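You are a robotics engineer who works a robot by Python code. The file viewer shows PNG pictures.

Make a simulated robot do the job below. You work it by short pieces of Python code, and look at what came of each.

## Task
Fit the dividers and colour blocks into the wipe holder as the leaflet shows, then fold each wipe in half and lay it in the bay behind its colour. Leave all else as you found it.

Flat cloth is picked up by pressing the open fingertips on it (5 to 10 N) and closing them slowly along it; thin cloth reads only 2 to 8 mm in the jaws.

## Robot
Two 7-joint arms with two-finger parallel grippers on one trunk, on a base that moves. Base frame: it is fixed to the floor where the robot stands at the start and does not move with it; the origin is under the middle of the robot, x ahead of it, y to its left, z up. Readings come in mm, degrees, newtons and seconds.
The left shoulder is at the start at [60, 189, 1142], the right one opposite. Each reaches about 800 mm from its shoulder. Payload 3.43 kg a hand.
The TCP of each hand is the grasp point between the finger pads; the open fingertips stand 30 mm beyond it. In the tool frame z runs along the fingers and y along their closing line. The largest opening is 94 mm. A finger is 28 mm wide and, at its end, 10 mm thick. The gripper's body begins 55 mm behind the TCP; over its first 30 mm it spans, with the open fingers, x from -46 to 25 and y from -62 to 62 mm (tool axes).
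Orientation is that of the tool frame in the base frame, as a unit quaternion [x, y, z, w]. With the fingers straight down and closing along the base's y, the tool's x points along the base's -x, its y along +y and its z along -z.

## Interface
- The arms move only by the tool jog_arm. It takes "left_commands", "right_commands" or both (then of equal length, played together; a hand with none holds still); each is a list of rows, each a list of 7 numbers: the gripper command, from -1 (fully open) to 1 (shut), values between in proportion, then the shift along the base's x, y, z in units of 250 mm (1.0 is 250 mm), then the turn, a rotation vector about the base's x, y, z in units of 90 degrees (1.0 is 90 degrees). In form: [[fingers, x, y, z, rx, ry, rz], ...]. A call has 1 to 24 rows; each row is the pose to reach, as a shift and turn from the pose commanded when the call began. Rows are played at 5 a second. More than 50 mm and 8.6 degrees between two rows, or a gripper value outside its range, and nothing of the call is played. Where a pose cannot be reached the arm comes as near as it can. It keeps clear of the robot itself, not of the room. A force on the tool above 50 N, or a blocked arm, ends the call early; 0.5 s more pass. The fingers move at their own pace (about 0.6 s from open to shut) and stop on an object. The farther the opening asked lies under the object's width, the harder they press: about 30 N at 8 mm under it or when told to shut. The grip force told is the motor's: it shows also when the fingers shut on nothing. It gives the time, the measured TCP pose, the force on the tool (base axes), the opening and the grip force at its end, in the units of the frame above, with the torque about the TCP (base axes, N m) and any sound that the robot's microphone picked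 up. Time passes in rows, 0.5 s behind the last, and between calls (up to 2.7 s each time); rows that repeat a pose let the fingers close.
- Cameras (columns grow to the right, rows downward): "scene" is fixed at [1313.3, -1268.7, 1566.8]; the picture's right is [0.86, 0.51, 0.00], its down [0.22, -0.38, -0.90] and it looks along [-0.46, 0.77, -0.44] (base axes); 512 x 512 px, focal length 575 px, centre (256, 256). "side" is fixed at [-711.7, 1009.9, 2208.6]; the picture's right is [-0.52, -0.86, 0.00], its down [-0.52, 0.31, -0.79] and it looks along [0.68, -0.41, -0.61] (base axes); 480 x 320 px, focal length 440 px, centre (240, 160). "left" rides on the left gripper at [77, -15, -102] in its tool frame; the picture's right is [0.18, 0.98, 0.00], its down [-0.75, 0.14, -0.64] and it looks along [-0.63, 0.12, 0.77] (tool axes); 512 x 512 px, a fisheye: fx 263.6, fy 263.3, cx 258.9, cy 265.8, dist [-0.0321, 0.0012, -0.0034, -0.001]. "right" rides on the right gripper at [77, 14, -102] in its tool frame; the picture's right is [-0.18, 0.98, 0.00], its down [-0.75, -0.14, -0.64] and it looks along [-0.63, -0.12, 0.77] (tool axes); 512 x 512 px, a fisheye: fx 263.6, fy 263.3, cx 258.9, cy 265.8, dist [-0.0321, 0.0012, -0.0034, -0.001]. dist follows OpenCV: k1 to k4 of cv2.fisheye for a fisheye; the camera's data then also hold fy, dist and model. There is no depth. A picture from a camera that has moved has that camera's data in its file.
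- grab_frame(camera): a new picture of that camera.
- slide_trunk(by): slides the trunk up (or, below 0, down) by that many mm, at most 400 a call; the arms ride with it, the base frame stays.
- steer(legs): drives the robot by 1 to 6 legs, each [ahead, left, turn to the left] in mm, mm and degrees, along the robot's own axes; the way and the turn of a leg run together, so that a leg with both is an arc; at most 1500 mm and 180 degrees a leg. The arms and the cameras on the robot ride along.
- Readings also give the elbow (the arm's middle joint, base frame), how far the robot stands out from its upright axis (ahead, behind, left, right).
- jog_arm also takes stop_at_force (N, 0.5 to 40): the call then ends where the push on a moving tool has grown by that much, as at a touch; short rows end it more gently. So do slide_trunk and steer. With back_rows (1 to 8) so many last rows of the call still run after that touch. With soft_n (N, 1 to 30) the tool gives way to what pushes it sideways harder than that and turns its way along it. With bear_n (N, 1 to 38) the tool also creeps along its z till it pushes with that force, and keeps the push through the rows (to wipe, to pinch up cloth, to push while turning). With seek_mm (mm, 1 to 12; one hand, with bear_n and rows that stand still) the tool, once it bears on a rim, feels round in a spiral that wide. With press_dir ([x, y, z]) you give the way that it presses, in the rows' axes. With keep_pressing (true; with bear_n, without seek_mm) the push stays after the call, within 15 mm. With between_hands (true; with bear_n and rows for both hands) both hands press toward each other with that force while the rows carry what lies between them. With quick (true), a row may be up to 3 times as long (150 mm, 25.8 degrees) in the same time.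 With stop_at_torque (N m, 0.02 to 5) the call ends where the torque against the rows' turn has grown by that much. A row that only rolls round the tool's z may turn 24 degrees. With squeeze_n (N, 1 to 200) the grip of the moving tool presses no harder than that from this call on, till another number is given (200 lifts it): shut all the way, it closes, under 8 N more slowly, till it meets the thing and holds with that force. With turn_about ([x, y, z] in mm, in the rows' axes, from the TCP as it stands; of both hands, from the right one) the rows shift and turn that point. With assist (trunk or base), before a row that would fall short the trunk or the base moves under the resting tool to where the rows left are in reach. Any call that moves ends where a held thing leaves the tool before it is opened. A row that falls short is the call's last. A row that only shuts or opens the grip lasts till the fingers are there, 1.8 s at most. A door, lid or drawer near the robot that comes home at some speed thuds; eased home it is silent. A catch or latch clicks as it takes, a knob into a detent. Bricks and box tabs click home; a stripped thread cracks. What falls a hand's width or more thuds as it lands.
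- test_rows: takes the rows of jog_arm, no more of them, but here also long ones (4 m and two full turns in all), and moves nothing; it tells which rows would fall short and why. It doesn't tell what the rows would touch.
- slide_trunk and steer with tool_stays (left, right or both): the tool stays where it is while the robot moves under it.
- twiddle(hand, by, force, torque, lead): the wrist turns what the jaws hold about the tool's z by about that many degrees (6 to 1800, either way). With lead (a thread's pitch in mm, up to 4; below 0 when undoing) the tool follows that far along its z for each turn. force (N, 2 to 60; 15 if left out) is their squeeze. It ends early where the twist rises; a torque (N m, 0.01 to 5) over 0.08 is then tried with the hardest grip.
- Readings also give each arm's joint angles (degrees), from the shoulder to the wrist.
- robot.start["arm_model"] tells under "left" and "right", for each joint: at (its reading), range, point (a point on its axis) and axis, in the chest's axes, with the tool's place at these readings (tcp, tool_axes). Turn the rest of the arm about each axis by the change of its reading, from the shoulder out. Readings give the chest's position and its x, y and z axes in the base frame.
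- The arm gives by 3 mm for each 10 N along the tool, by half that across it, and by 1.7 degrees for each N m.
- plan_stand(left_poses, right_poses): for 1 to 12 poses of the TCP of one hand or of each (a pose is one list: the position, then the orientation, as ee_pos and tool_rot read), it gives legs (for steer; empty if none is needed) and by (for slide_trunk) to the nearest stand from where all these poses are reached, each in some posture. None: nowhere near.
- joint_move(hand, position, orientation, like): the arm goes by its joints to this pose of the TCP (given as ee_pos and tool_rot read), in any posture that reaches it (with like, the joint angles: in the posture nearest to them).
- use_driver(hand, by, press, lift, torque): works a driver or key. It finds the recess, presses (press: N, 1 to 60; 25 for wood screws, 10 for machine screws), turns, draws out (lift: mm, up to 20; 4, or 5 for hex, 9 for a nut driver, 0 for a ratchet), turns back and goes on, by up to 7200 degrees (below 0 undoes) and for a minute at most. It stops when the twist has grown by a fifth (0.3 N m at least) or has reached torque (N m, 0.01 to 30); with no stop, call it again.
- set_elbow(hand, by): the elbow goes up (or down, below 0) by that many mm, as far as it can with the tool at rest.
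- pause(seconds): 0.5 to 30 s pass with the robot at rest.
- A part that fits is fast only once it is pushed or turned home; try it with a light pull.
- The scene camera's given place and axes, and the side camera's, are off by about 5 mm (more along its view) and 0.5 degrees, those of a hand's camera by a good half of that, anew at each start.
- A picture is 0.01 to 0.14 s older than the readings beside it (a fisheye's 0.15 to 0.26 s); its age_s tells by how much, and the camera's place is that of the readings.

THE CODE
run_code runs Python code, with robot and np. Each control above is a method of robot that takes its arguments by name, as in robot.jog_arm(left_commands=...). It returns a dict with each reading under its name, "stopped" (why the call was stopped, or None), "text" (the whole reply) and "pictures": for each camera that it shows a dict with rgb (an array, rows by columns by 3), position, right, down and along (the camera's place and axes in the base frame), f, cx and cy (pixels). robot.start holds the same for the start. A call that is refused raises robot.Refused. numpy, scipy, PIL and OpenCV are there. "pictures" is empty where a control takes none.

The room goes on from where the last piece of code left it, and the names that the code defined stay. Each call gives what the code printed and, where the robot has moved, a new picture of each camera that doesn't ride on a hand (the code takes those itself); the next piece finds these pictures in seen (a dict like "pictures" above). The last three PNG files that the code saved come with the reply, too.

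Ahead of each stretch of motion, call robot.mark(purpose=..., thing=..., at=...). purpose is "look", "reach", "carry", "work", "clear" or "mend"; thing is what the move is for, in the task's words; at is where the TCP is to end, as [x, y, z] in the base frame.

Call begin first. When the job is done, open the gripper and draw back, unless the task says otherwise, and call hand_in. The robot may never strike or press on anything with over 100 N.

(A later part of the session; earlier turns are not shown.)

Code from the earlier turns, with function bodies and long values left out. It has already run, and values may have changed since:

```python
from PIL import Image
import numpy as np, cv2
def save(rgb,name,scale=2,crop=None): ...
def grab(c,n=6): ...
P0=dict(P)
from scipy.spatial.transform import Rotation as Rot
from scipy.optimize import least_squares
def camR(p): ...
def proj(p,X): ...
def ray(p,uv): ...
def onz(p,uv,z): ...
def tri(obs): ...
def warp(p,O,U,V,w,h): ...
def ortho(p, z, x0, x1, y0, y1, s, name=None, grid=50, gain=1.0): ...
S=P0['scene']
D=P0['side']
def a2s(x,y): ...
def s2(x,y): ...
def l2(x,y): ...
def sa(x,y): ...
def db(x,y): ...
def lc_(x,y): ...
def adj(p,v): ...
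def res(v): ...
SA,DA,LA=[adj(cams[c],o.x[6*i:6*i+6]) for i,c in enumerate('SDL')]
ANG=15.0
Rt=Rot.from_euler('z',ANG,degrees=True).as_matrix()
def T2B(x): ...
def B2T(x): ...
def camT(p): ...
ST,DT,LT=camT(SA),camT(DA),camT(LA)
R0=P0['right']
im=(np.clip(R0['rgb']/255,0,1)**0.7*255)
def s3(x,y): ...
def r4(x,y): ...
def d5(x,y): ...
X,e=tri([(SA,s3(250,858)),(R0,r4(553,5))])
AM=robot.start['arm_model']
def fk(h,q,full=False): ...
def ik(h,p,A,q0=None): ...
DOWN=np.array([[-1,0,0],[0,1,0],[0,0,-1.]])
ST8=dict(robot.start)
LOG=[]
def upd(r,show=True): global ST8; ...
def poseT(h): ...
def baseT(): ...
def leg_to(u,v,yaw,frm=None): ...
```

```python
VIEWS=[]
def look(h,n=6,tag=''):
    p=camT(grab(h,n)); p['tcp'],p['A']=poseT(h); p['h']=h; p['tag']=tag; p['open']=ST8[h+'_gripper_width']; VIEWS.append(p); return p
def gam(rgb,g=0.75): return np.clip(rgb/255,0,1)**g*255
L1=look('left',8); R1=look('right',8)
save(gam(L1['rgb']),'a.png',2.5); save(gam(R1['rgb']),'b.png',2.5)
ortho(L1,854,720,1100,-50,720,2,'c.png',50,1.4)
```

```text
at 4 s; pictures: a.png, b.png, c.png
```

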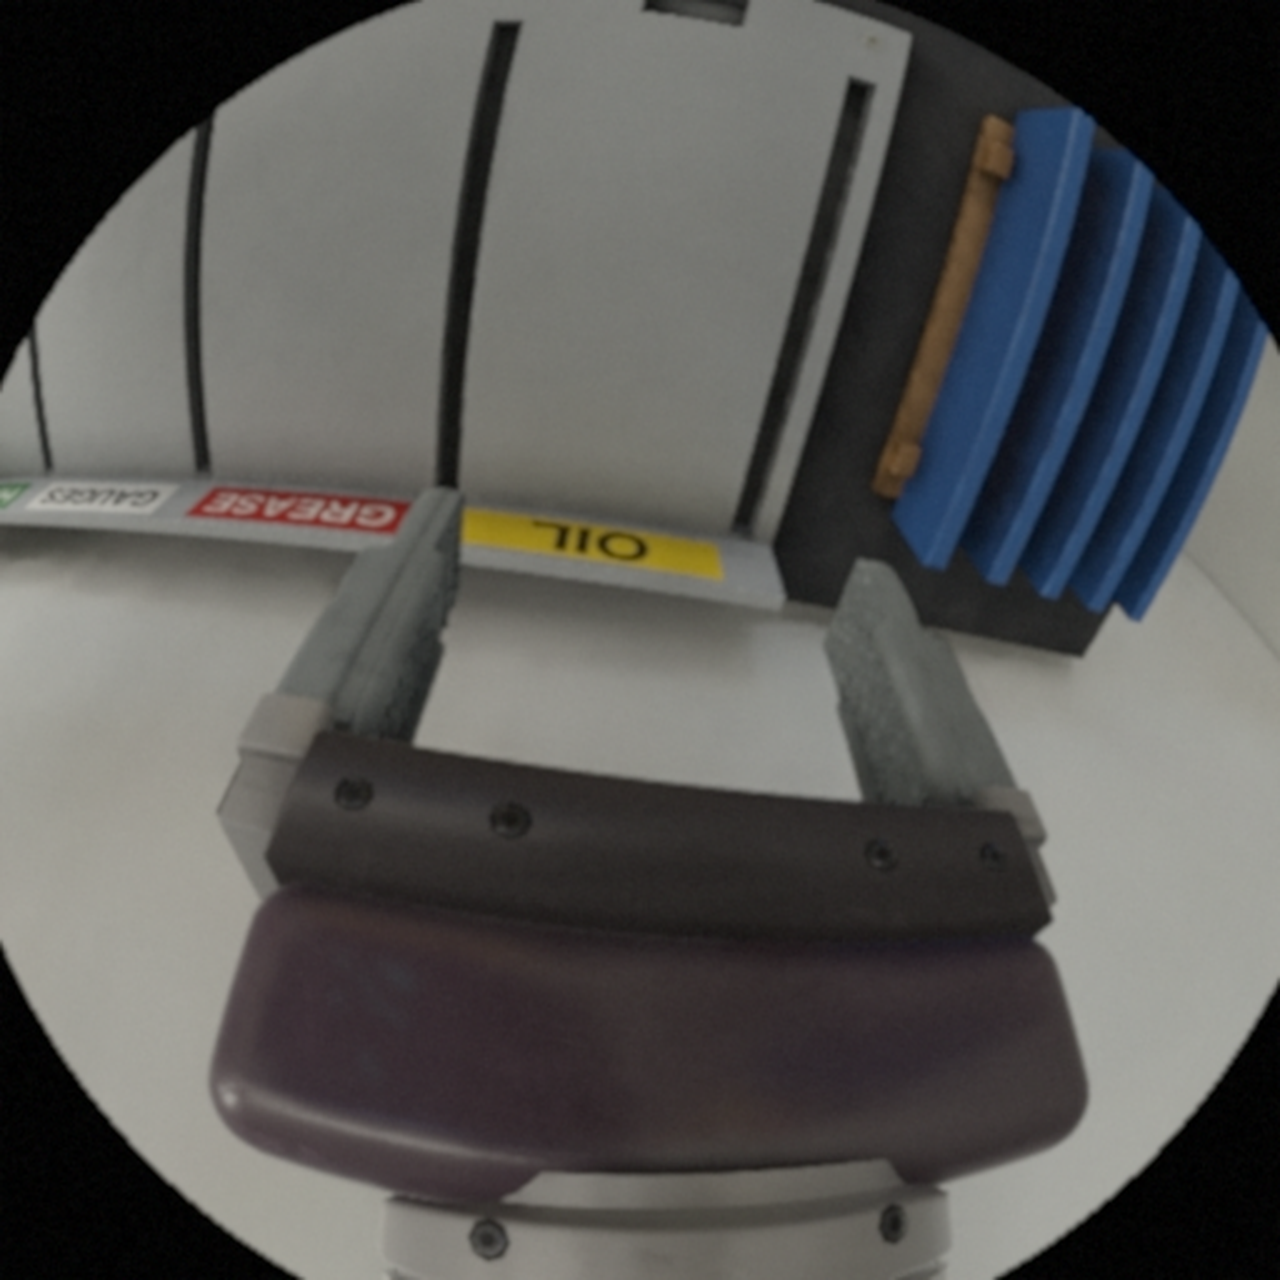

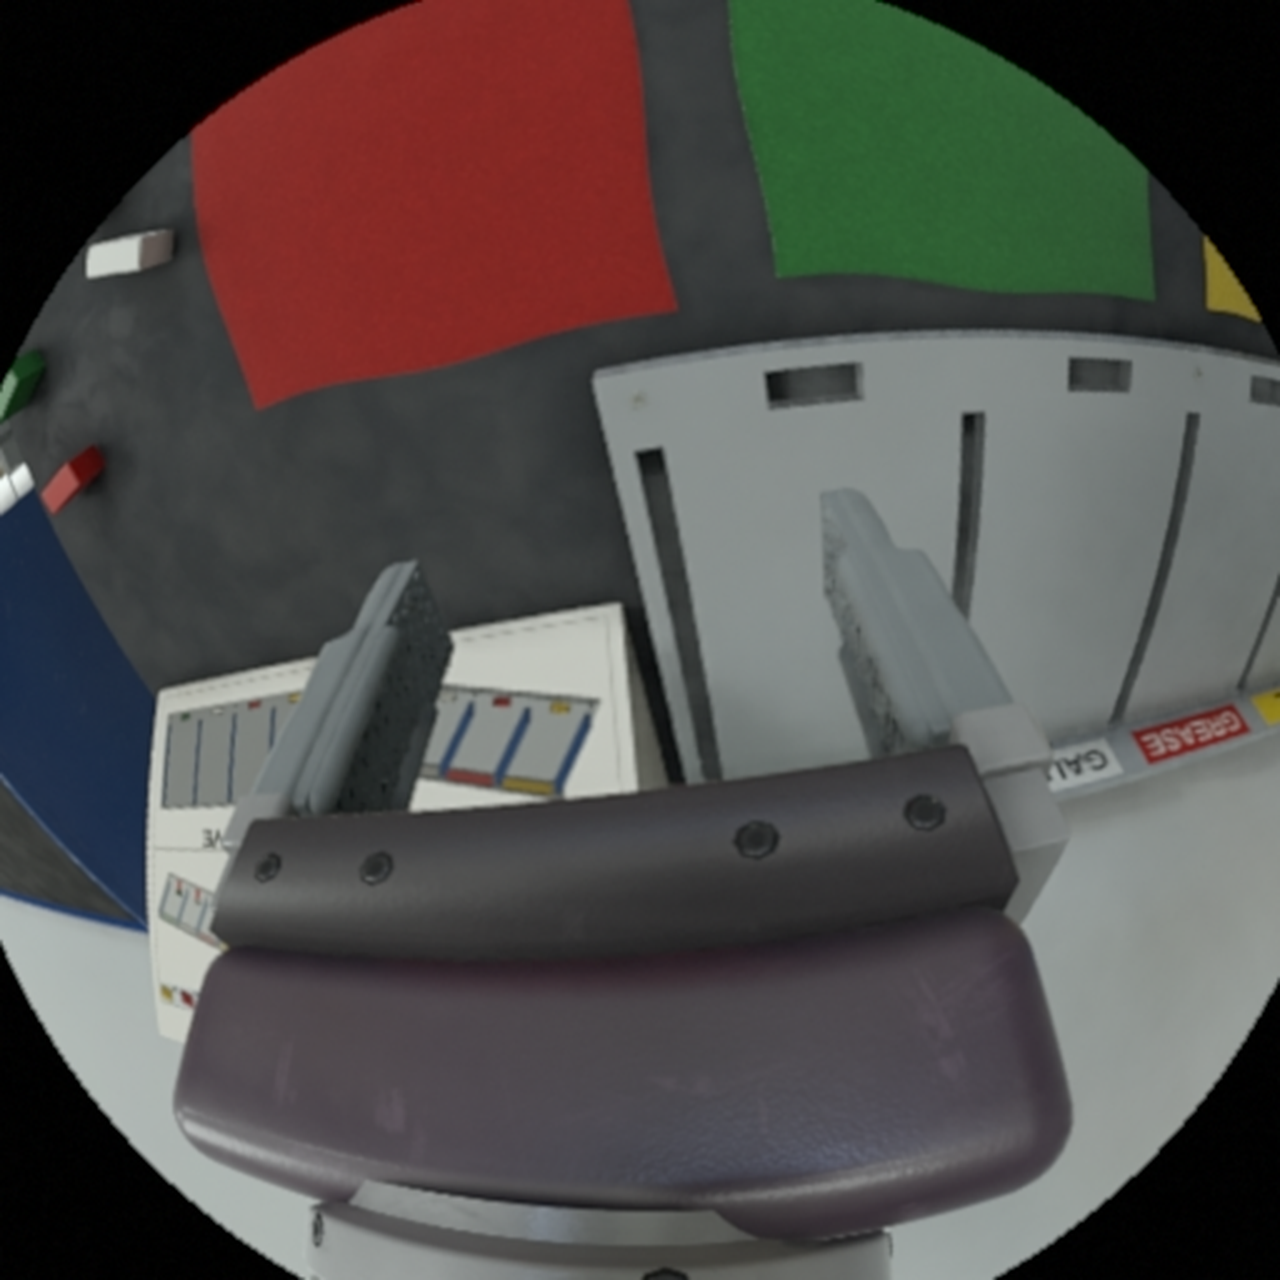

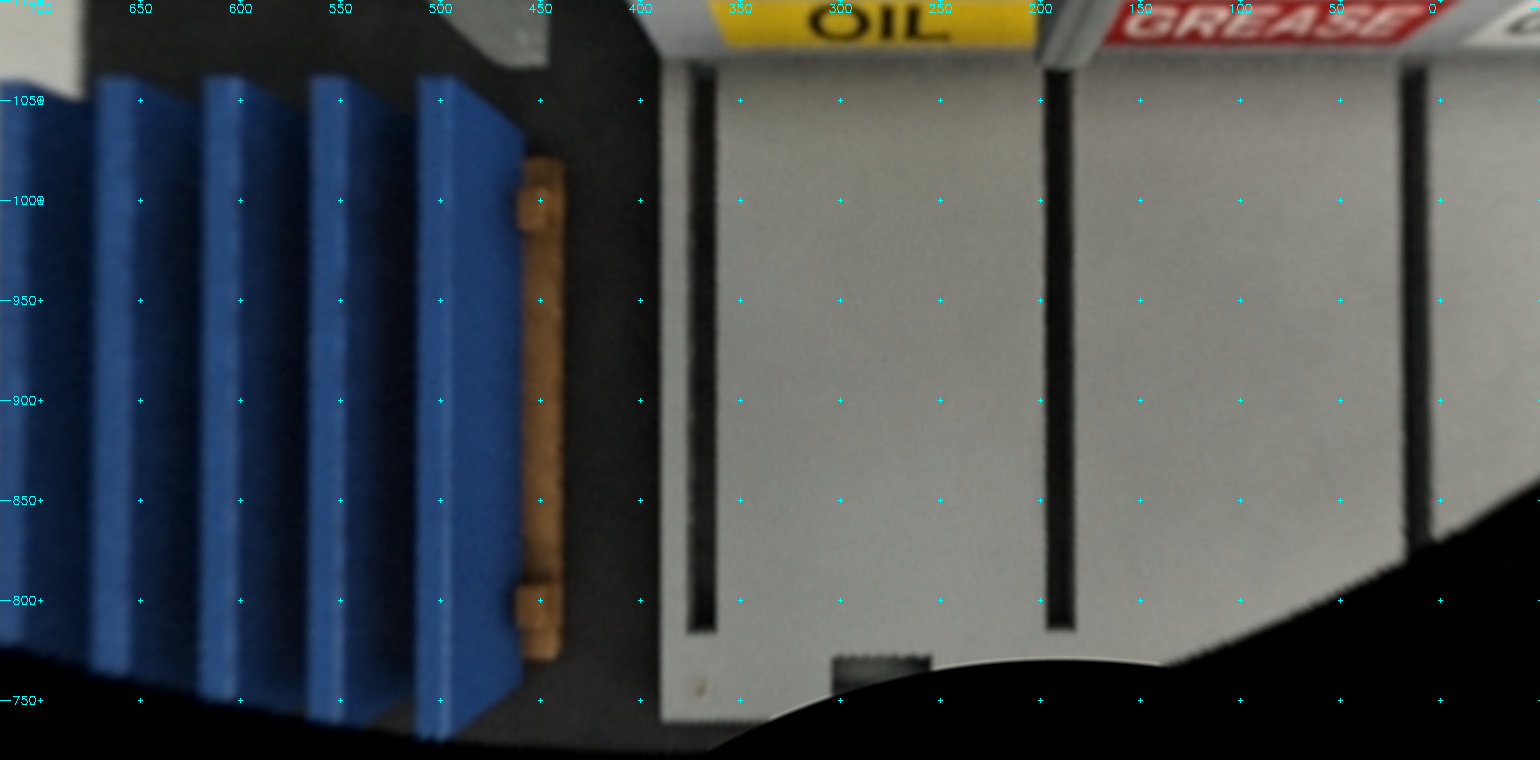

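```python
from scipy.ndimage import map_coordinates, gaussian_filter
def hitbox(o,X,lo,hi):
    d=X-o; d=np.where(abs(d)<1e-9,1e-9,d); t1=(np.array(lo)-o)/d; t2=(np.array(hi)-o)/d
    tn=np.minimum(t1,t2).max(-1); tf=np.maximum(t1,t2).min(-1); return (tn<tf)&(tn<0.995)&(tf>0)
def visible(p,X,held=None,boxes=()):
    uv=proj(p,X); ok=(uv.min(-1)>6)&(uv[...,0]<p['rgb'].shape[1]-7)&(uv[...,1]<p['rgb'].shape[0]-7)
    if p.get('model')=='fisheye':
        ok&=np.hypot(uv[...,0]-p['cx'],uv[...,1]-p['cy'])<266
        o=(p['position']-p['tcp'])@p['A']; Y=(X-p['tcp'])@p['A']; w=p['open']/2
        bx=[([-50,-70,-95],[30,70,-51]),([-18,w-4,-60],[18,w+22,34]),([-18,-w-22,-60],[18,-w+4,34])]
        if held: bx.append(held)
        for lo,hi in bx: ok&=~hitbox(o,Y,lo,hi)
    for lo,hi in boxes: ok&=~hitbox(np.asarray(p['position']),X,lo,hi)
    return ok
def chan(p,kind):
    if ('_'+kind) not in p:
        r=p['rgb']
        p['_'+kind]={'g':r.mean(-1),'r':r[...,0],'b':r[...,2],'br':r[...,2]-r[...,0],'gr':r[...,1]}[kind]
    return p['_'+kind]
def find_edges(p,X,Tn,Nn,sign,search=4,kind='g',thr=3):
    # X points, Tn tangent, Nn 3D normal; sign=+1: brighter along Nn, 0 any; kind 'rgb': colour gradient size
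    uv=proj(p,X); t=proj(p,X+Tn*0.5)-uv; t/=np.linalg.norm(t,axis=-1,keepdims=True)
    n=np.stack([-t[:,1],t[:,0]],-1); n*=np.sign(((proj(p,X+Nn*0.5)-uv)*n).sum(-1))[:,None]
    s=np.arange(-search-.5,search+.51,0.125); k=np.array([-1,0,1.])
    G=uv[:,None,None]+s[None,:,None,None]*n[:,None,None]+k[None,None,:,None]*t[:,None,None]
    def pr(im):
        v=map_coordinates(im,[G[...,1],G[...,0]],order=3,mode='nearest').mean(-1); return v[:,8:]-v[:,:-8]
    if kind=='rgb': g=np.sqrt(sum(pr(p['rgb'][...,c])**2 for c in range(3))/3)
    else:
        g=pr(chan(p,kind)); g=np.abs(g) if sign==0 else g*sign
    ss=s[4:-4]; i=g.argmax(1); ok=(i>1)&(i<len(ss)-2)&(g.max(1)>thr)
    wgt=np.clip(g-0.6*g.max(1,keepdims=True),0,None)*(abs(ss[None]-ss[i][:,None])<1.6)
    off=(wgt*ss).sum(1)/(wgt.sum(1)+1e-9)
    return uv+off[:,None]*n,n,ok
def fit(views,model,x0,prior,searches=(6,3,2),step=5,ret=False):
    # model(x)-> list of (view index, adjusted cam, A,B,N,sign,kind,visfn)
    x=np.array(x0,float); sig=np.array(prior,float)
    for s in searches:
        E=model(x); M=[]
        for (p,A,B,N,sg,kind,vis) in E:
            Ln=np.linalg.norm(B-A); m=max(2,int(Ln/step)); mg=min(0.3,3/Ln); tt=np.linspace(mg,1-mg,m)
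            X=A+tt[:,None]*(B-A); ok=vis(X)
            if ok.sum()==0: M.append(None); continue
            q,n,k=find_edges(p,X[ok],np.tile((B-A)/Ln,(ok.sum(),1)),np.tile(N,(ok.sum(),1)),sg,s,kind)
            M.append((tt[ok][k],q[k],n[k]) if k.sum() else None)
        def res(y):
            r=[]
            for e,m in zip(model(y),M):
                if m is None: continue
                r.append(((proj(e[0],e[1]+m[0][:,None]*(e[2]-e[1]))-m[1])*m[2]).sum(-1)/0.3)
            r.append((y-x0)/sig); return np.concatenate(r)
        o=least_squares(res,x,loss='cauchy' if s<5 else 'soft_l1',x_scale=sig); x=o.x
    rr=o.fun[:-len(x)]*0.3
    cov=np.linalg.pinv(o.jac.T@o.jac)
    return x,dict(n=len(rr),med=float(np.median(abs(rr))),sd=np.sqrt(np.diag(cov)),M=M,E=model(x))
def rect(c,hu,hv,z,inward=-1):
    u,v=c; a=np.array
    return [(a([u-hu,v+hv,z]),a([u+hu,v+hv,z]),a([0,1.,0])),(a([u-hu,v-hv,z]),a([u+hu,v-hv,z]),a([0,-1.,0])),
            (a([u-hu,v-hv,z]),a([u-hu,v+hv,z]),a([-1.,0,0])),(a([u+hu,v-hv,z]),a([u+hu,v+hv,z]),a([1.,0,0]))]
ZH=854.0; V0=4.0
SLOTV=[V0+360-180*k for k in range(5)]; POCKV=[V0+270-180*k for k in range(4)]
def holder_edges(g,slots=range(5),pockets=range(4)):
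    hl,hw,pu,phu,phv,fu,ov=g; E=[]
    for k in slots:
        for A,B,N in rect((926,SLOTV[k]),hl,hw,ZH): E.append((A,B,N,1))
    for k in pockets:
        for A,B,N in rect((pu,POCKV[k]),phu,phv,ZH): E.append((A,B,N,1))
    E.append((np.array([fu,V0+ov,ZH]),np.array([1060,V0+ov,ZH]),np.array([0,1.,0]),-1))
    E.append((np.array([fu,V0-ov,ZH]),np.array([1060,V0-ov,ZH]),np.array([0,-1.,0]),-1))
    return E
def adjv(p,v):
    q=adj(p,v); R=Rot.from_rotvec(np.radians(v[3:6])).as_matrix()
    q['tcp']=q['position']+R@(p['tcp']-p['position']); q['A']=R@p['A']; return q
def overlay(info,p,name,sc=2.5,crop=None):
    im=np.array(Image.fromarray(gam(p['rgb']).astype(np.uint8)).resize((int(p['rgb'].shape[1]*sc),int(p['rgb'].shape[0]*sc)),Image.BICUBIC))
    for e,m in zip(info['E'],info['M']):
        if e[0]['rgb'] is not p['rgb'] or m is None: continue
        for uv in proj(e[0],e[1]+m[0][:,None]*(e[2]-e[1])): cv2.circle(im,tuple(np.round((uv+.5)*sc-.5).astype(int)),1,(255,0,0),-1)
    im=Image.fromarray(im)
    if crop: im=im.crop([int(c*sc) for c in crop])
    im.save(name)
for p in (L1,R1): chan(p,'g')
def model(x):
    E=[]
    for i,p in enumerate((L1,R1)):
        q=adjv(p,x[6*i:6*i+6]); he=holder_edges(x[12:19]); he=he[:-1] if i==0 else he[:-2]+he[-1:]
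        E+=[(q,A,B,N,s,'g',lambda X,q=q:visible(q,X)) for A,B,N,s in he]
    return E
x0=np.r_[0,-5,0,0,0,0,np.zeros(6),141,7.2,761.5,10,25,740,379.5]
x,info=fit(None,model,x0,[5,5,5,1,1,1]*2+[3]*7,(7,4,2))
np.set_printoptions(precision=2)
print(x[:6],x[6:12],x[12:],info['n'],info['med']); print(info['sd'])
overlay(info,L1,'a.png'); overlay(info,R1,'b.png')
GEO=x[12:19].copy(); xL1=x[:6].copy(); xR1=x[6:12].copy()
```

```text
[-6.25 -4.86  2.   -0.14 -0.63 -0.11] [-6.41  6.36 -5.15  0.5   0.05 -0.32] [144.71   7.23 759.1   10.53  25.48 740.   380.56] 714 0.08313240174415765
[0.55 0.3  0.12 0.04 0.07 0.02 0.62 0.46 0.3  0.07 0.09 0.03 0.26 0.03 0.28 0.08 0.18 3.   0.06]
at 4 s; pictures: a.png, b.png
```

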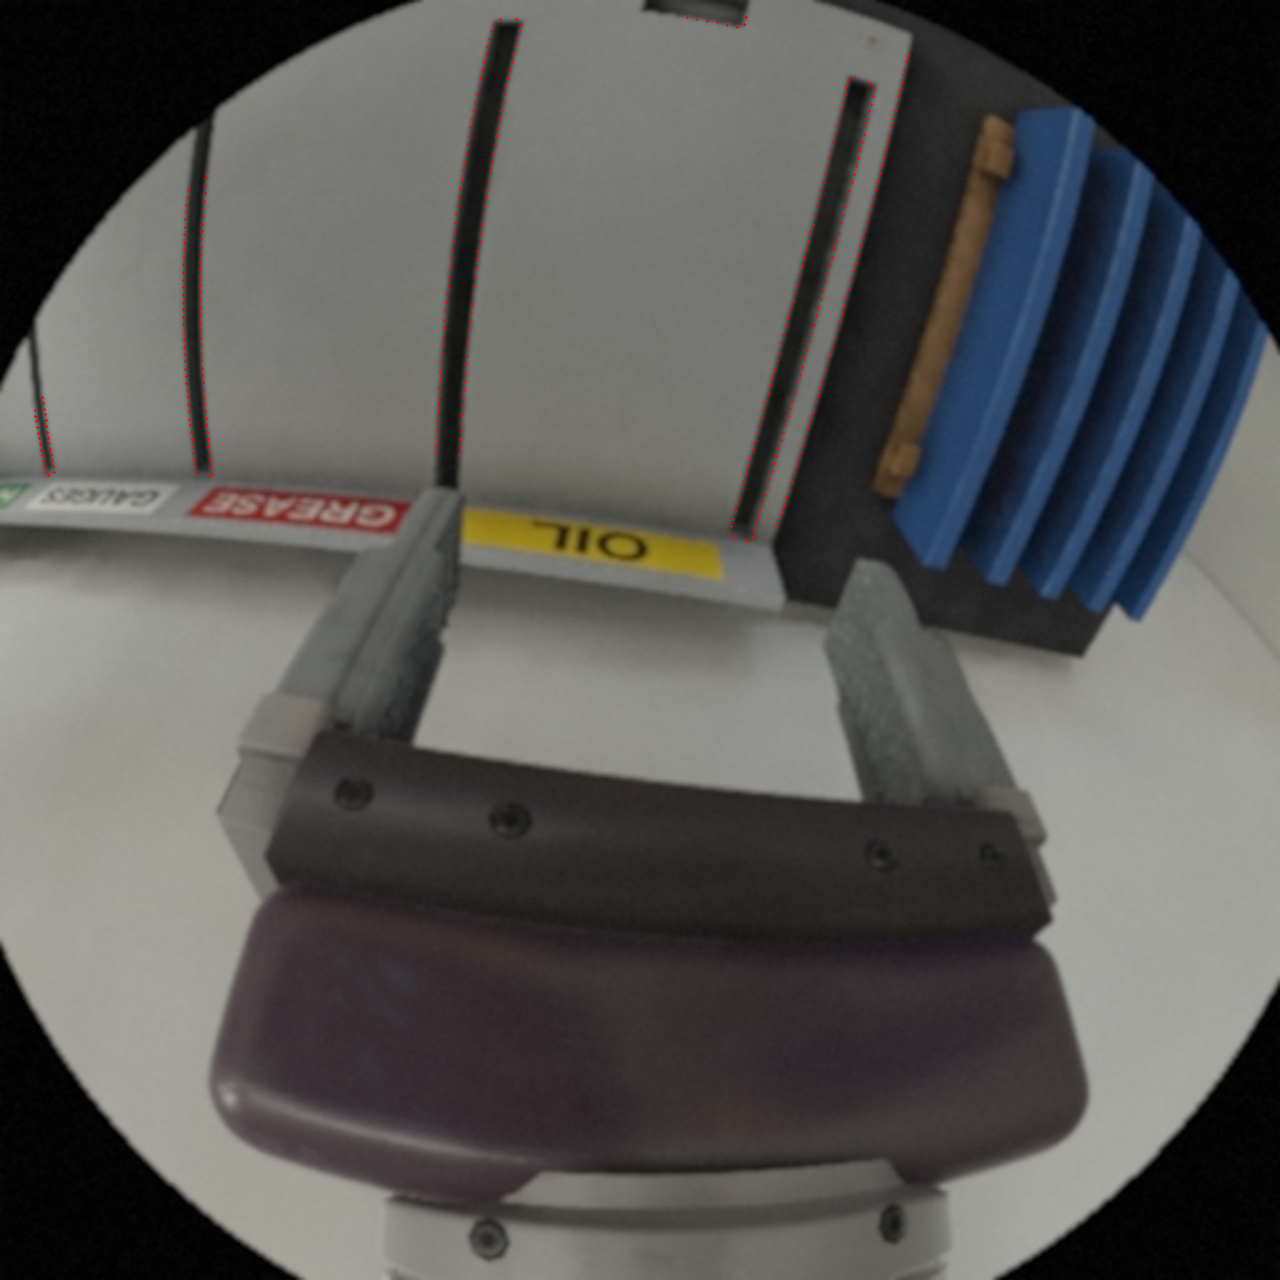

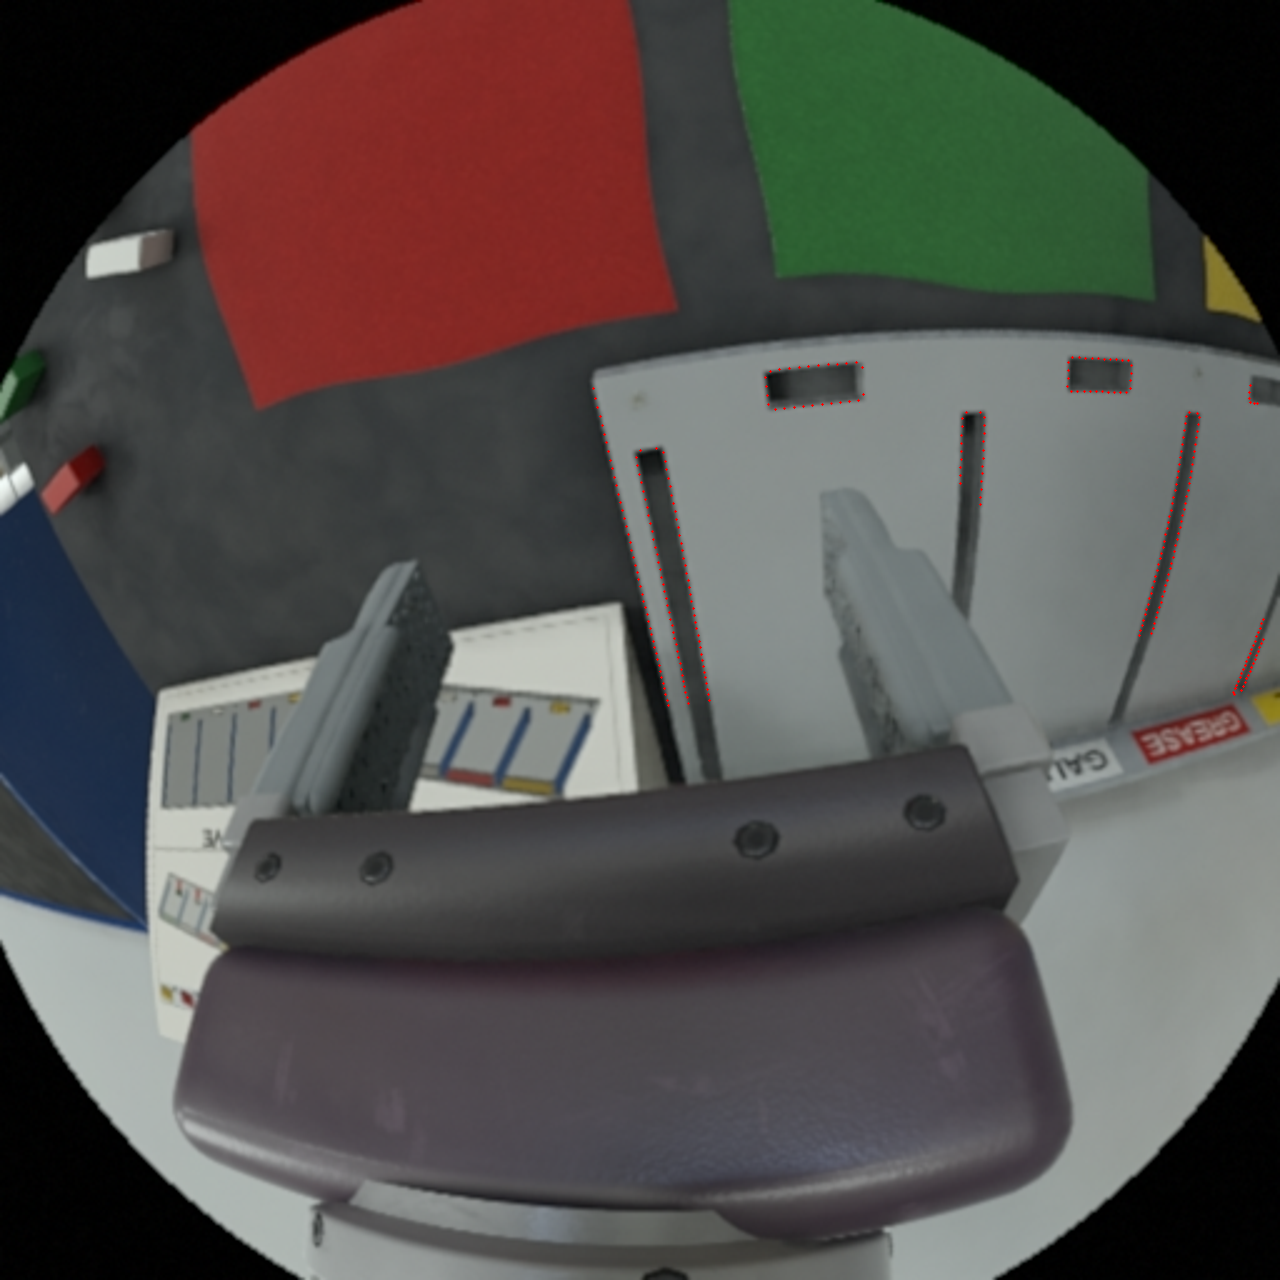

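```python
L1a=adjv(L1,xL1); R1a=adjv(R1,xR1)
a=ortho(L1a,854,1020,1110,300,420,6,None,10,1.6); b=ortho(L1a,854,725,815,300,420,6,None,10,1.6)
c=ortho(R1a,854,725,815,-390,-220,6,None,10,1.4)
Image.fromarray(np.vstack([a,b])).save('a.png'); Image.fromarray(c).save('b.png')
ortho(L1a,906,730,1070,430,700,3.5,'c.png',20,2.0)
```

```text
at 4 s; pictures: a.png, b.png, c.png
```

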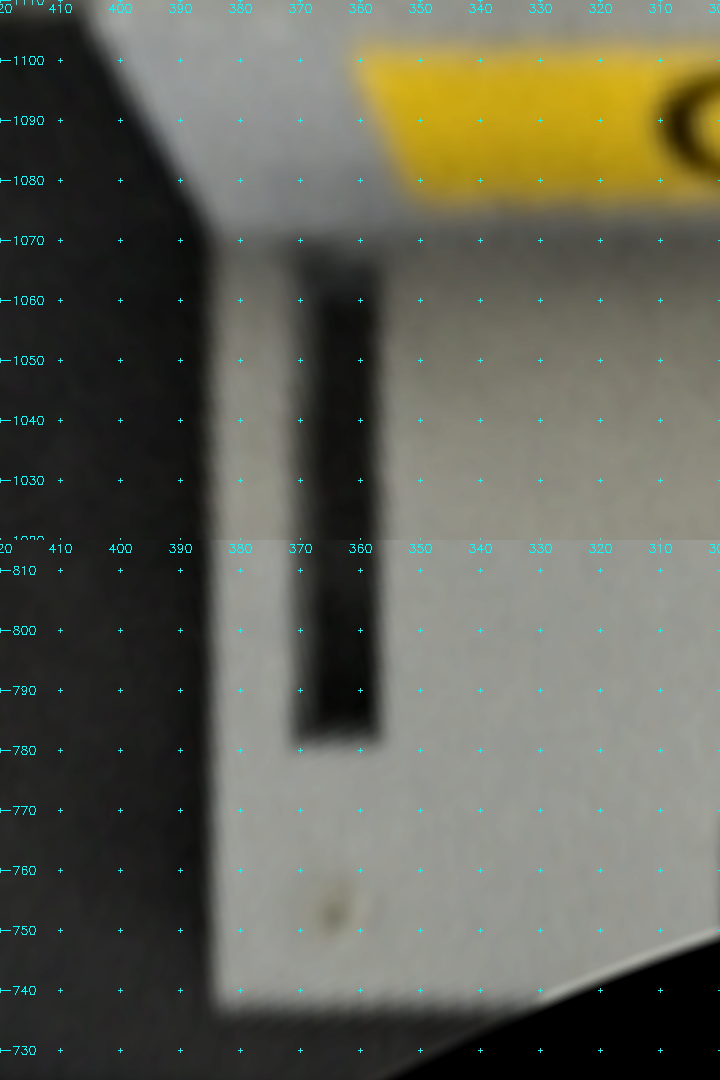

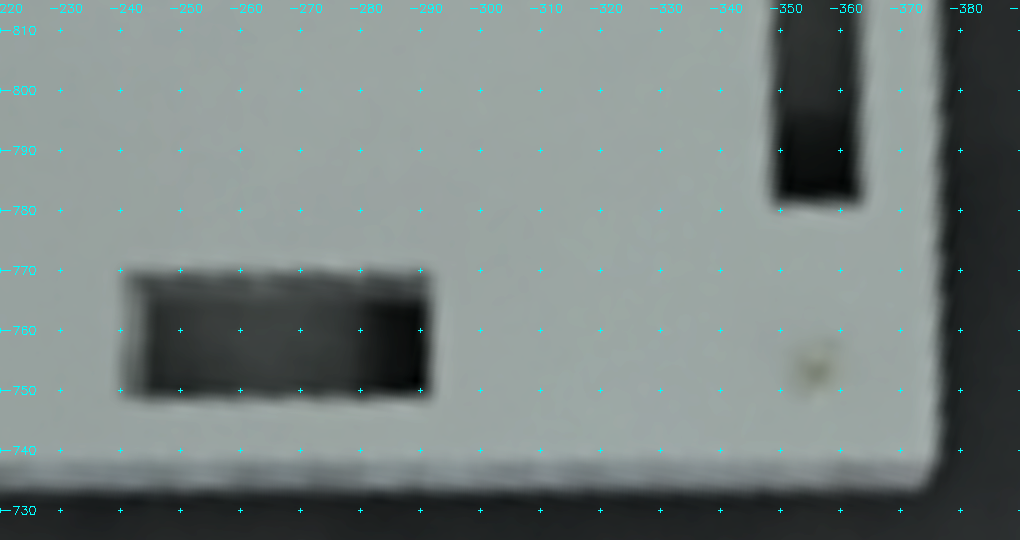

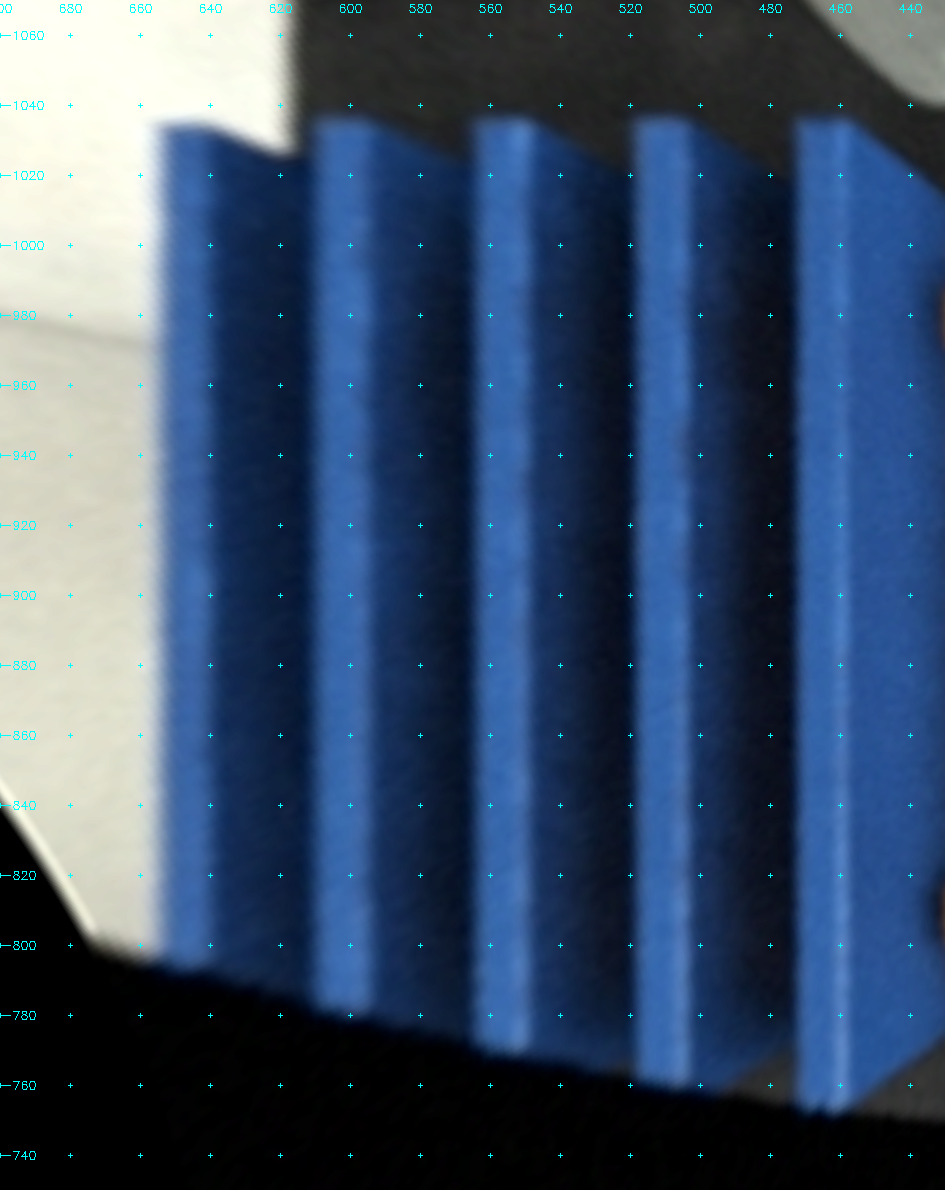

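```python
def gcmd(w): return float(np.clip(1-2*w/94.1,-1,1))
GR={'left':94.1,'right':94.1}
def Rz(a): return Rot.from_euler('z',a,degrees=True).as_matrix()
def Rv(v): return Rot.from_rotvec(np.radians(v)).as_matrix()
def smooth_path(W,rad=40):
    # W: list of (pos,R,grip); returns dense samples with rounded corners
    Pn=np.array([w[0] for w in W],float); R0_=W[0][1]
    rv=np.array([np.degrees(Rot.from_matrix(w[1]@R0_.T).as_rotvec()) for w in W]); g=np.array([[w[2]] for w in W],float)
    Q=np.hstack([Pn,rv,g]); ln=lambda d:max(np.linalg.norm(d[:3]),np.linalg.norm(d[3:6])*5.8,1e-6)
    out=[Q[0]]
    for i in range(1,len(Q)-1):
        la,lb=ln(Q[i]-Q[i-1]),ln(Q[i+1]-Q[i]); r=min(rad,la*.5,lb*.5)
        a=Q[i]+(Q[i-1]-Q[i])*r/la; b=Q[i]+(Q[i+1]-Q[i])*r/lb
        for t in np.linspace(0,1,9): out.append((1-t)**2*a+2*t*(1-t)*Q[i]+t*t*b)
    out.append(Q[-1]); out=np.array(out)
    s=np.r_[0,np.cumsum([ln(d) for d in np.diff(out,axis=0)])]
    return out,s
def profile(Ltot,step,n=None):
    if n is None:
        n=1
        while True:
            w=np.minimum(np.minimum(np.arange(1,n+1)/2.0,np.arange(n,0,-1)/2.6),1)
            if (w/w.sum()*Ltot).max()<=step: break
            n+=1
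    w=np.minimum(np.minimum(np.arange(1,n+1)/2.0,np.arange(n,0,-1)/2.6),1)
    return np.cumsum(w)/w.sum()
def mkrows(h,wps,step=44,rad=40,n=None):
    p,A=poseT(h); W=[(p,A,GR[h])]
    for w in wps:
        W.append((np.array(w[0],float),W[-1][1] if w[1] is None else w[1],W[-1][2] if w[2] is None else w[2]))
    out,s=smooth_path(W,rad); f=profile(s[-1],step,n)
    Q=np.array([np.interp(f*s[-1],s,out[:,k]) for k in range(7)]).T
    rows=[[gcmd(q[6])]+list(map(float,T2B(q[:3]-p)/250))+list(map(float,T2B(q[3:6])/90)) for q in Q]
    return rows,W[-1][2]
def brief(r,hs=('left','right')):
    for h in hs:
        p,A=poseT(h); print(h,'tcp',p,'rot',np.degrees(Rot.from_matrix(A@DOWN.T).as_rotvec()),'F',B2T(ST8[h+'_wrist_force']),'T',B2T(ST8[h+'_wrist_torque']),'w',ST8[h+'_gripper_width'],'gf',ST8[h+'_finger_force'])
    known=('time_s','left_','right_','trunk travel','robot x','stands out','chest')
    print('  t',ST8['time_s'],'stopped:',r.get('stopped'),'|',' | '.join(l for l in r['text'].split('\n') if not l.startswith(known)))
def go(h,wps,step=44,rad=40,n=None,test=False,extra=0,**kw):
    rows,g=mkrows(h,wps,step,rad,n); rows+= [rows[-1]]*extra
    if test: return robot.test_rows(**{h+'_commands':rows})['text']
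    r=upd(robot.jog_arm(**{h+'_commands':rows},**kw),False); GR[h]=g; brief(r,(h,)); return r
def mark(purpose,thing,at): robot.mark(purpose=purpose,thing=thing,at=[round(float(c),1) for c in T2B(at)])
wp=[([915,600,1010],DOWN,45),([898,652,955],DOWN,34)]
print(go('left',wp,rad=80,test=True))
```

```text
every row is in reach
at 4 s; pictures: scene, side
```

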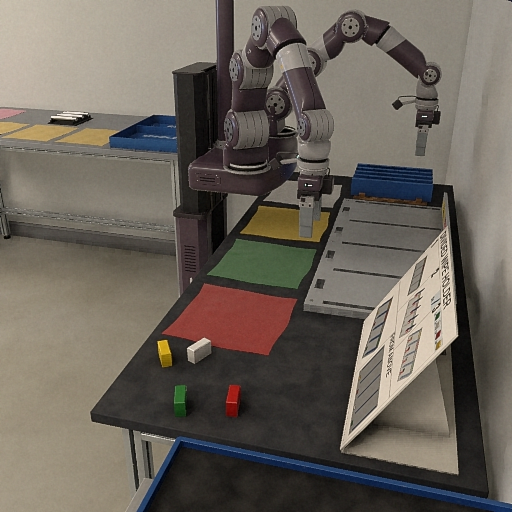

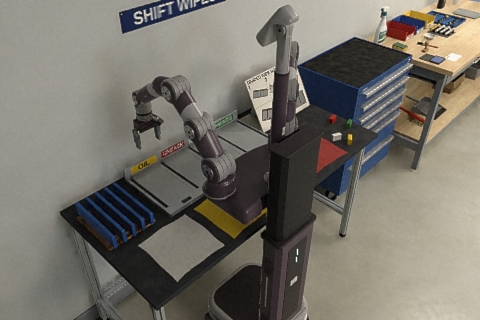

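```python
mark('reach','divider',[898,652,955])
go('left',wp,rad=80)
L2=look('left',8)
save(gam(L2['rgb']),'a.png',2.5)
ortho(L2,904,730,1070,430,700,3.5,'c.png',20,2.0)
```

```text
left tcp [896.22 652.89 956.1 ] rot [-0.34  0.04 -0.07] F [-0.24 -0.14  0.2 ] T [ 0.01 -0.02 -0.01] w 32.9 gf 0.0
  t 7.9 stopped: None | left joints allow a turn about the tool's z of: [130.0, -210.0]
at 8 s; pictures: scene, side, a.png, c.png
```

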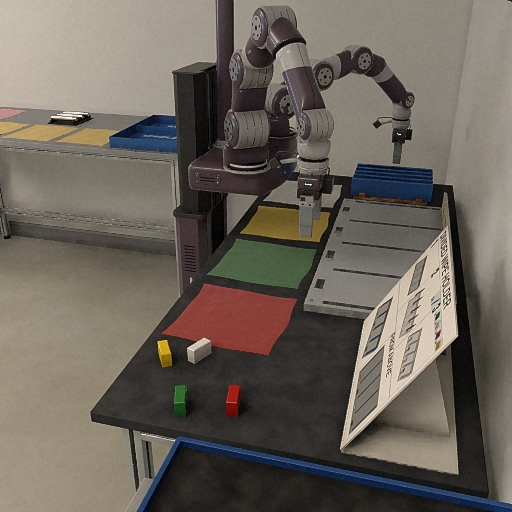

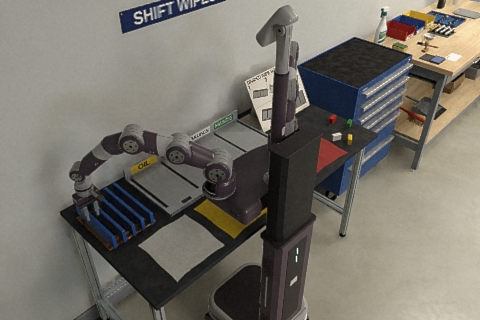

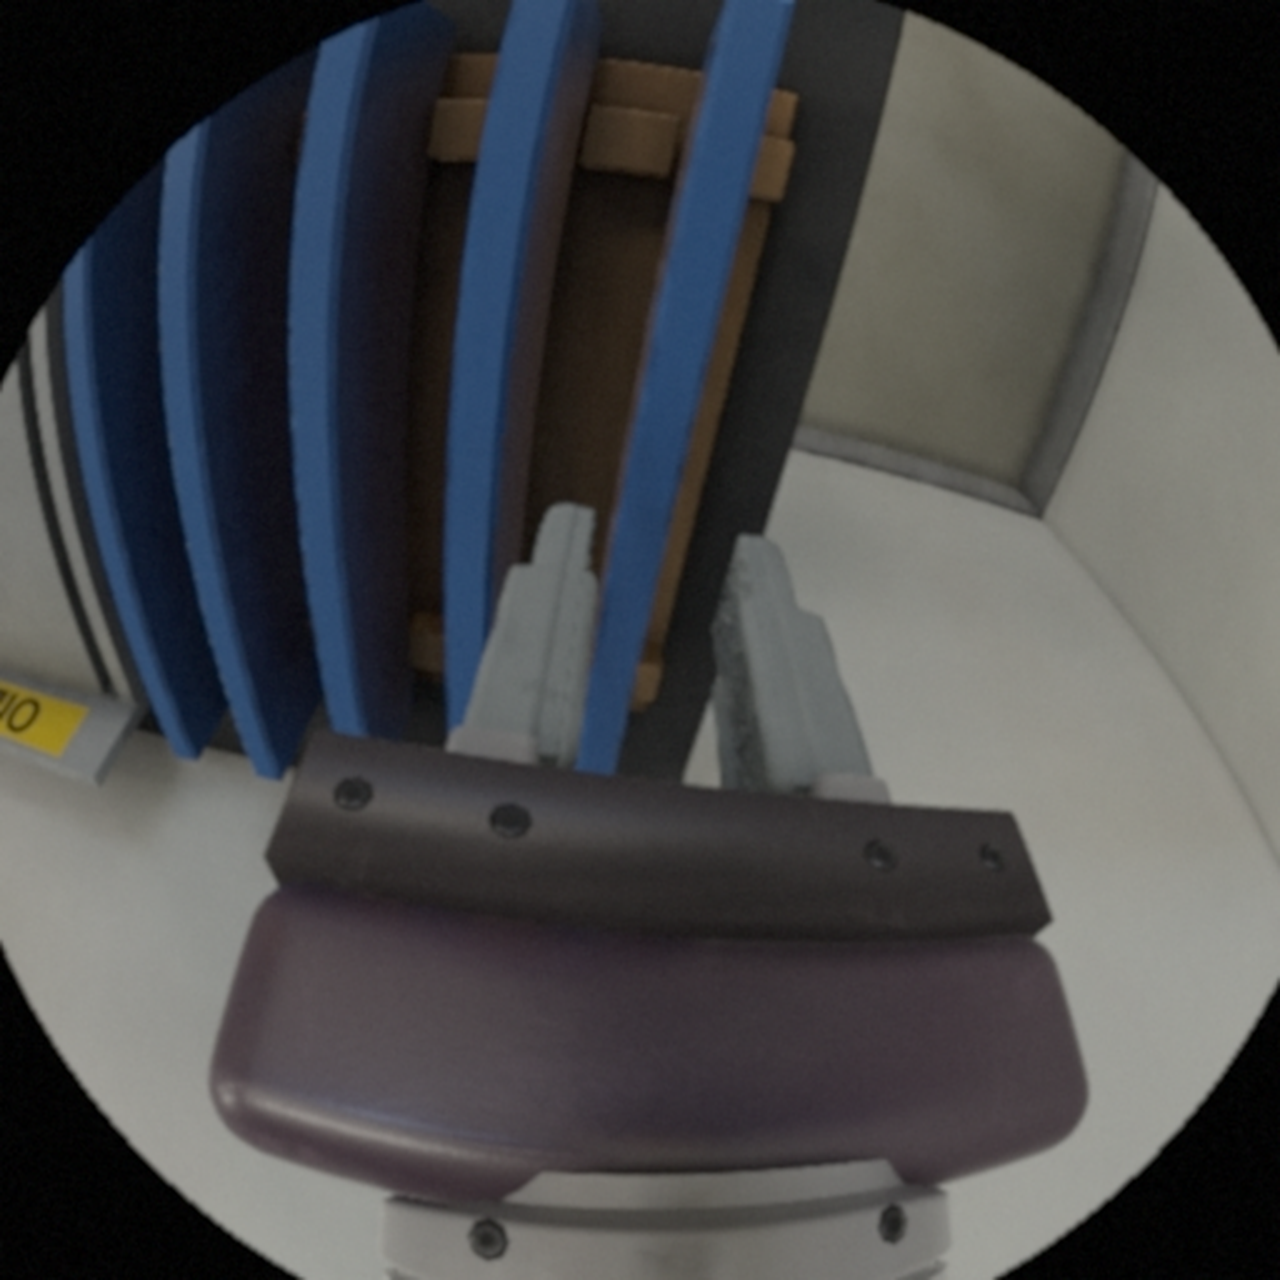

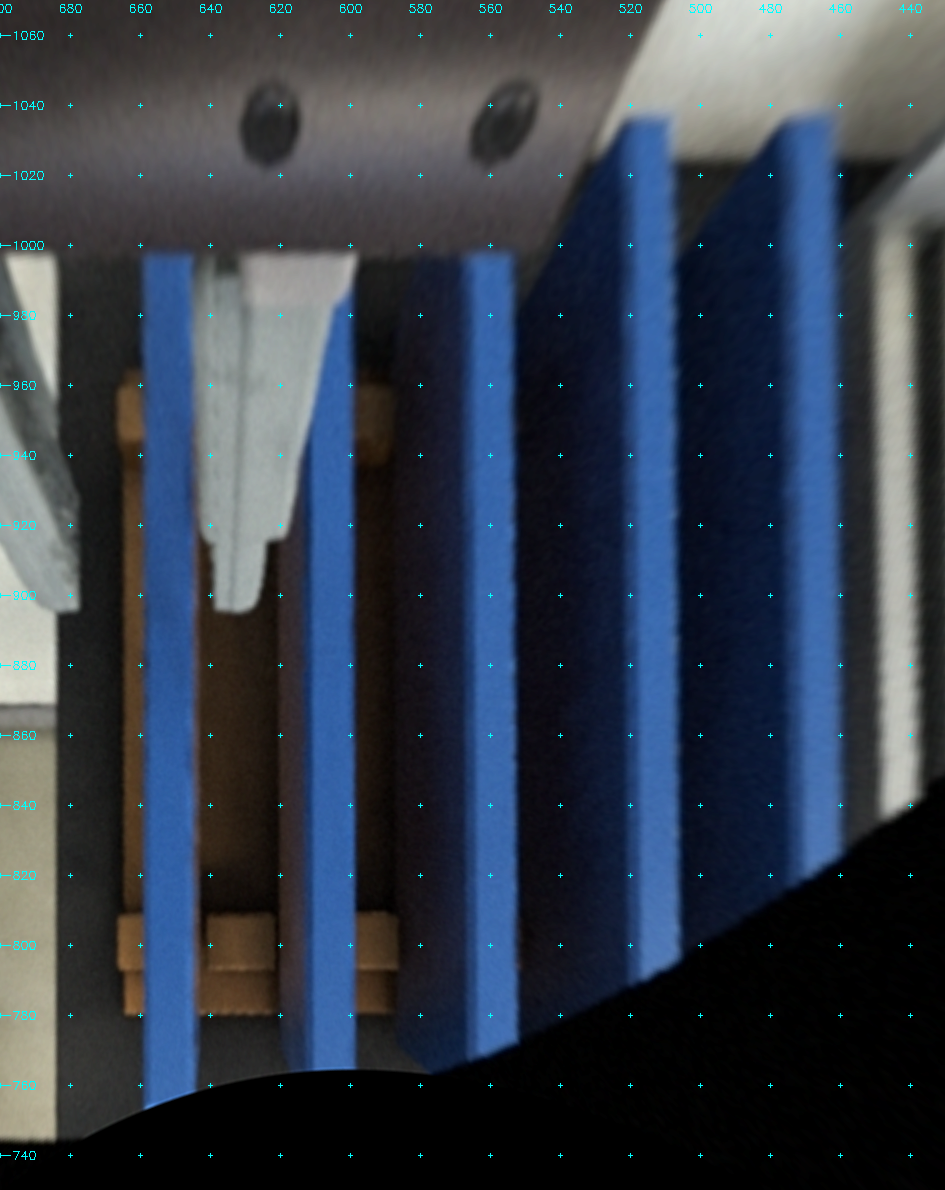

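```python
def grasp(h,wps,gw=0,step=30,rad=20,hold=2,**kw):
    rows,g=mkrows(h,wps,step,rad)
    rows+=[[gcmd(gw)]+rows[-1][1:]]*hold
    r=upd(robot.jog_arm(**{h+'_commands':rows},**kw),False); GR[h]=gw; brief(r,(h,)); return r
mark('reach','divider',[868,649.2,904])
grasp('left',[([870,649.2,935],DOWN,33),([868,649.2,904],DOWN,33)],step=22)
L3=look('left',8)
save(gam(L3['rgb']),'a.png',2.5)
```

```text
left tcp [867.99 648.75 904.3 ] rot [ 0.21 -0.14 -0.07] F [-0.05 -0.19  0.1 ] T [-0.01 -0.04 -0.02] w 18.2 gf 30.1
  t 10.0 stopped: None | left joints allow a turn about the tool's z of: [120.0, -210.0]
at 10 s; pictures: scene, side, a.png
```

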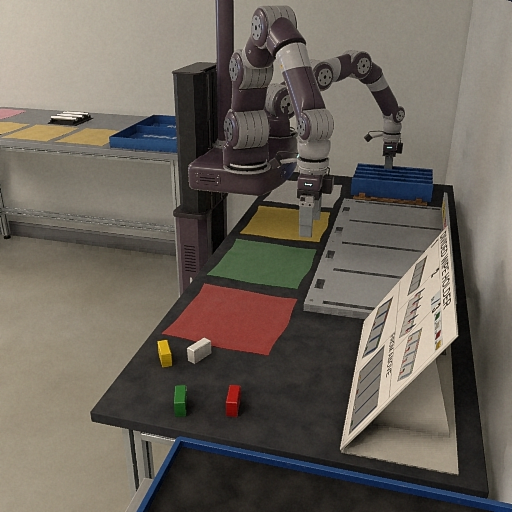

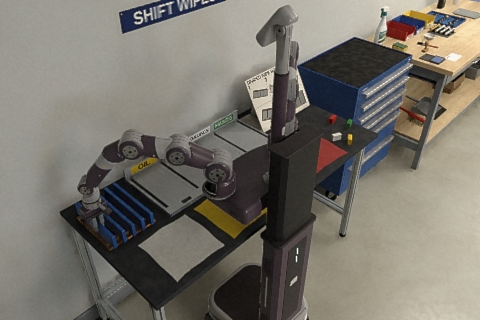

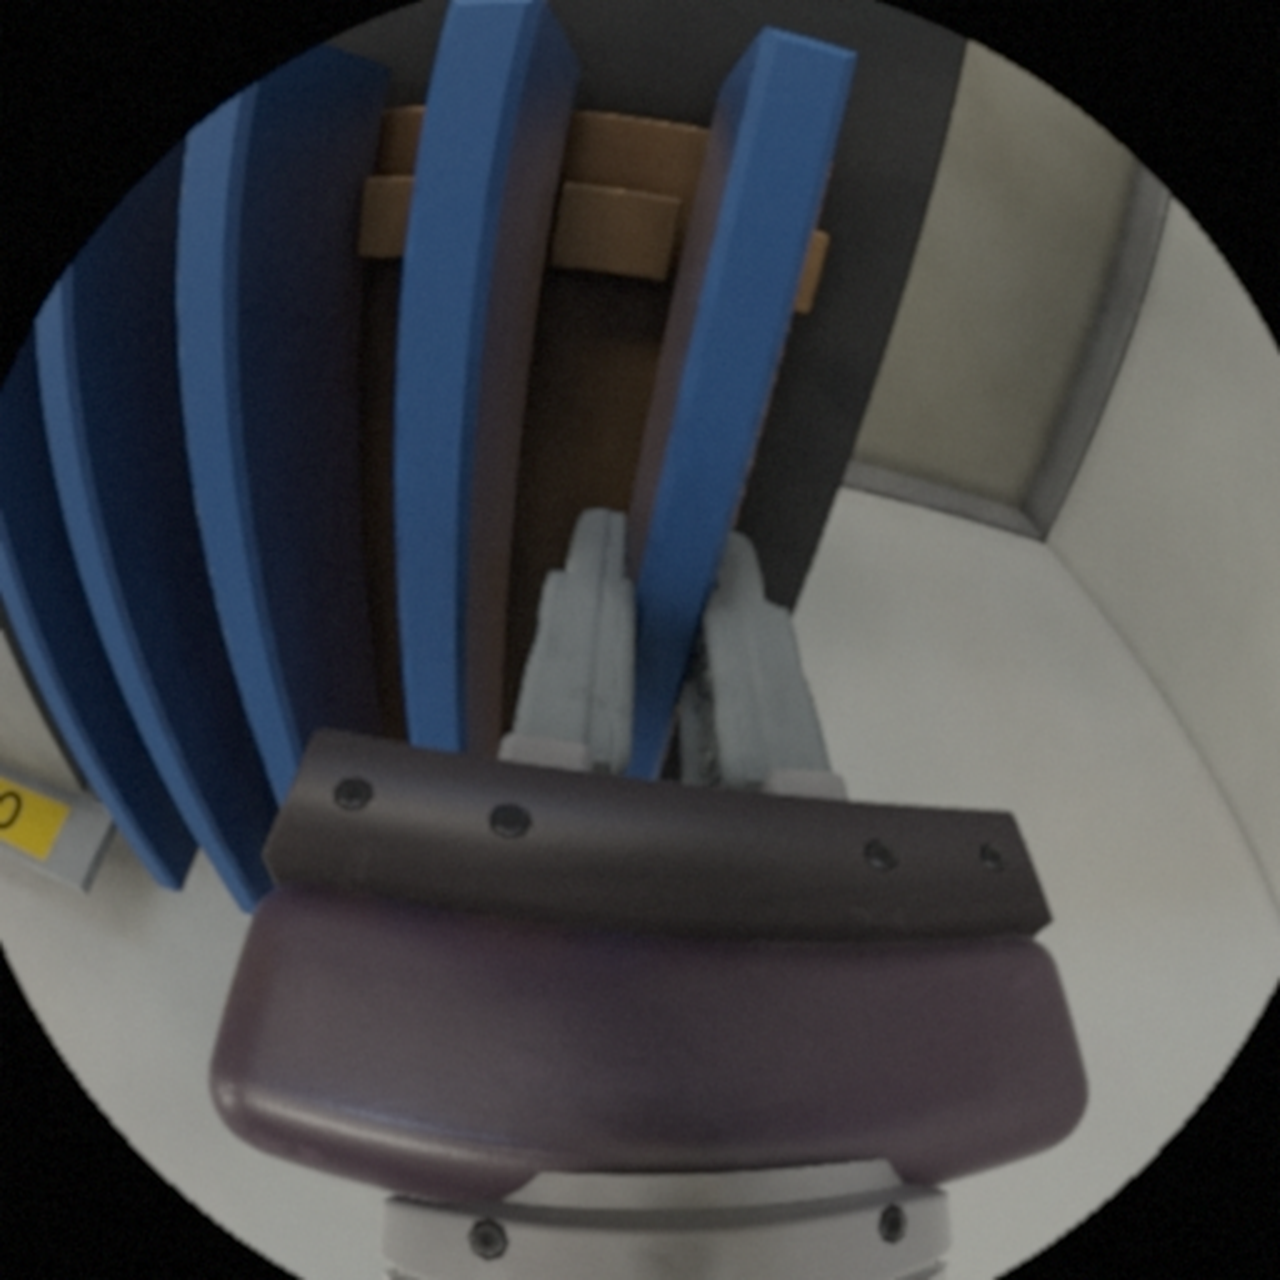

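```python
mark('carry','divider',[898,367,938])
go('left',[([868,649,992],DOWN,0),([898,367,985],DOWN,0),([898,367,938],DOWN,0)],step=42,rad=28)
L4=look('left',10)
save(gam(L4['rgb']),'a.png',2.5)
```

```text
left tcp [898.08 366.96 937.  ] rot [ 0.36  0.07 -0.07] F [ 0.1  -0.03 -2.1 ] T [-0.    0.06  0.01] w 18.2 gf 29.9
  t 13.4 stopped: None | left joints allow a turn about the tool's z of: [160.0, -180.0]
at 13 s; pictures: scene, side, a.png
```

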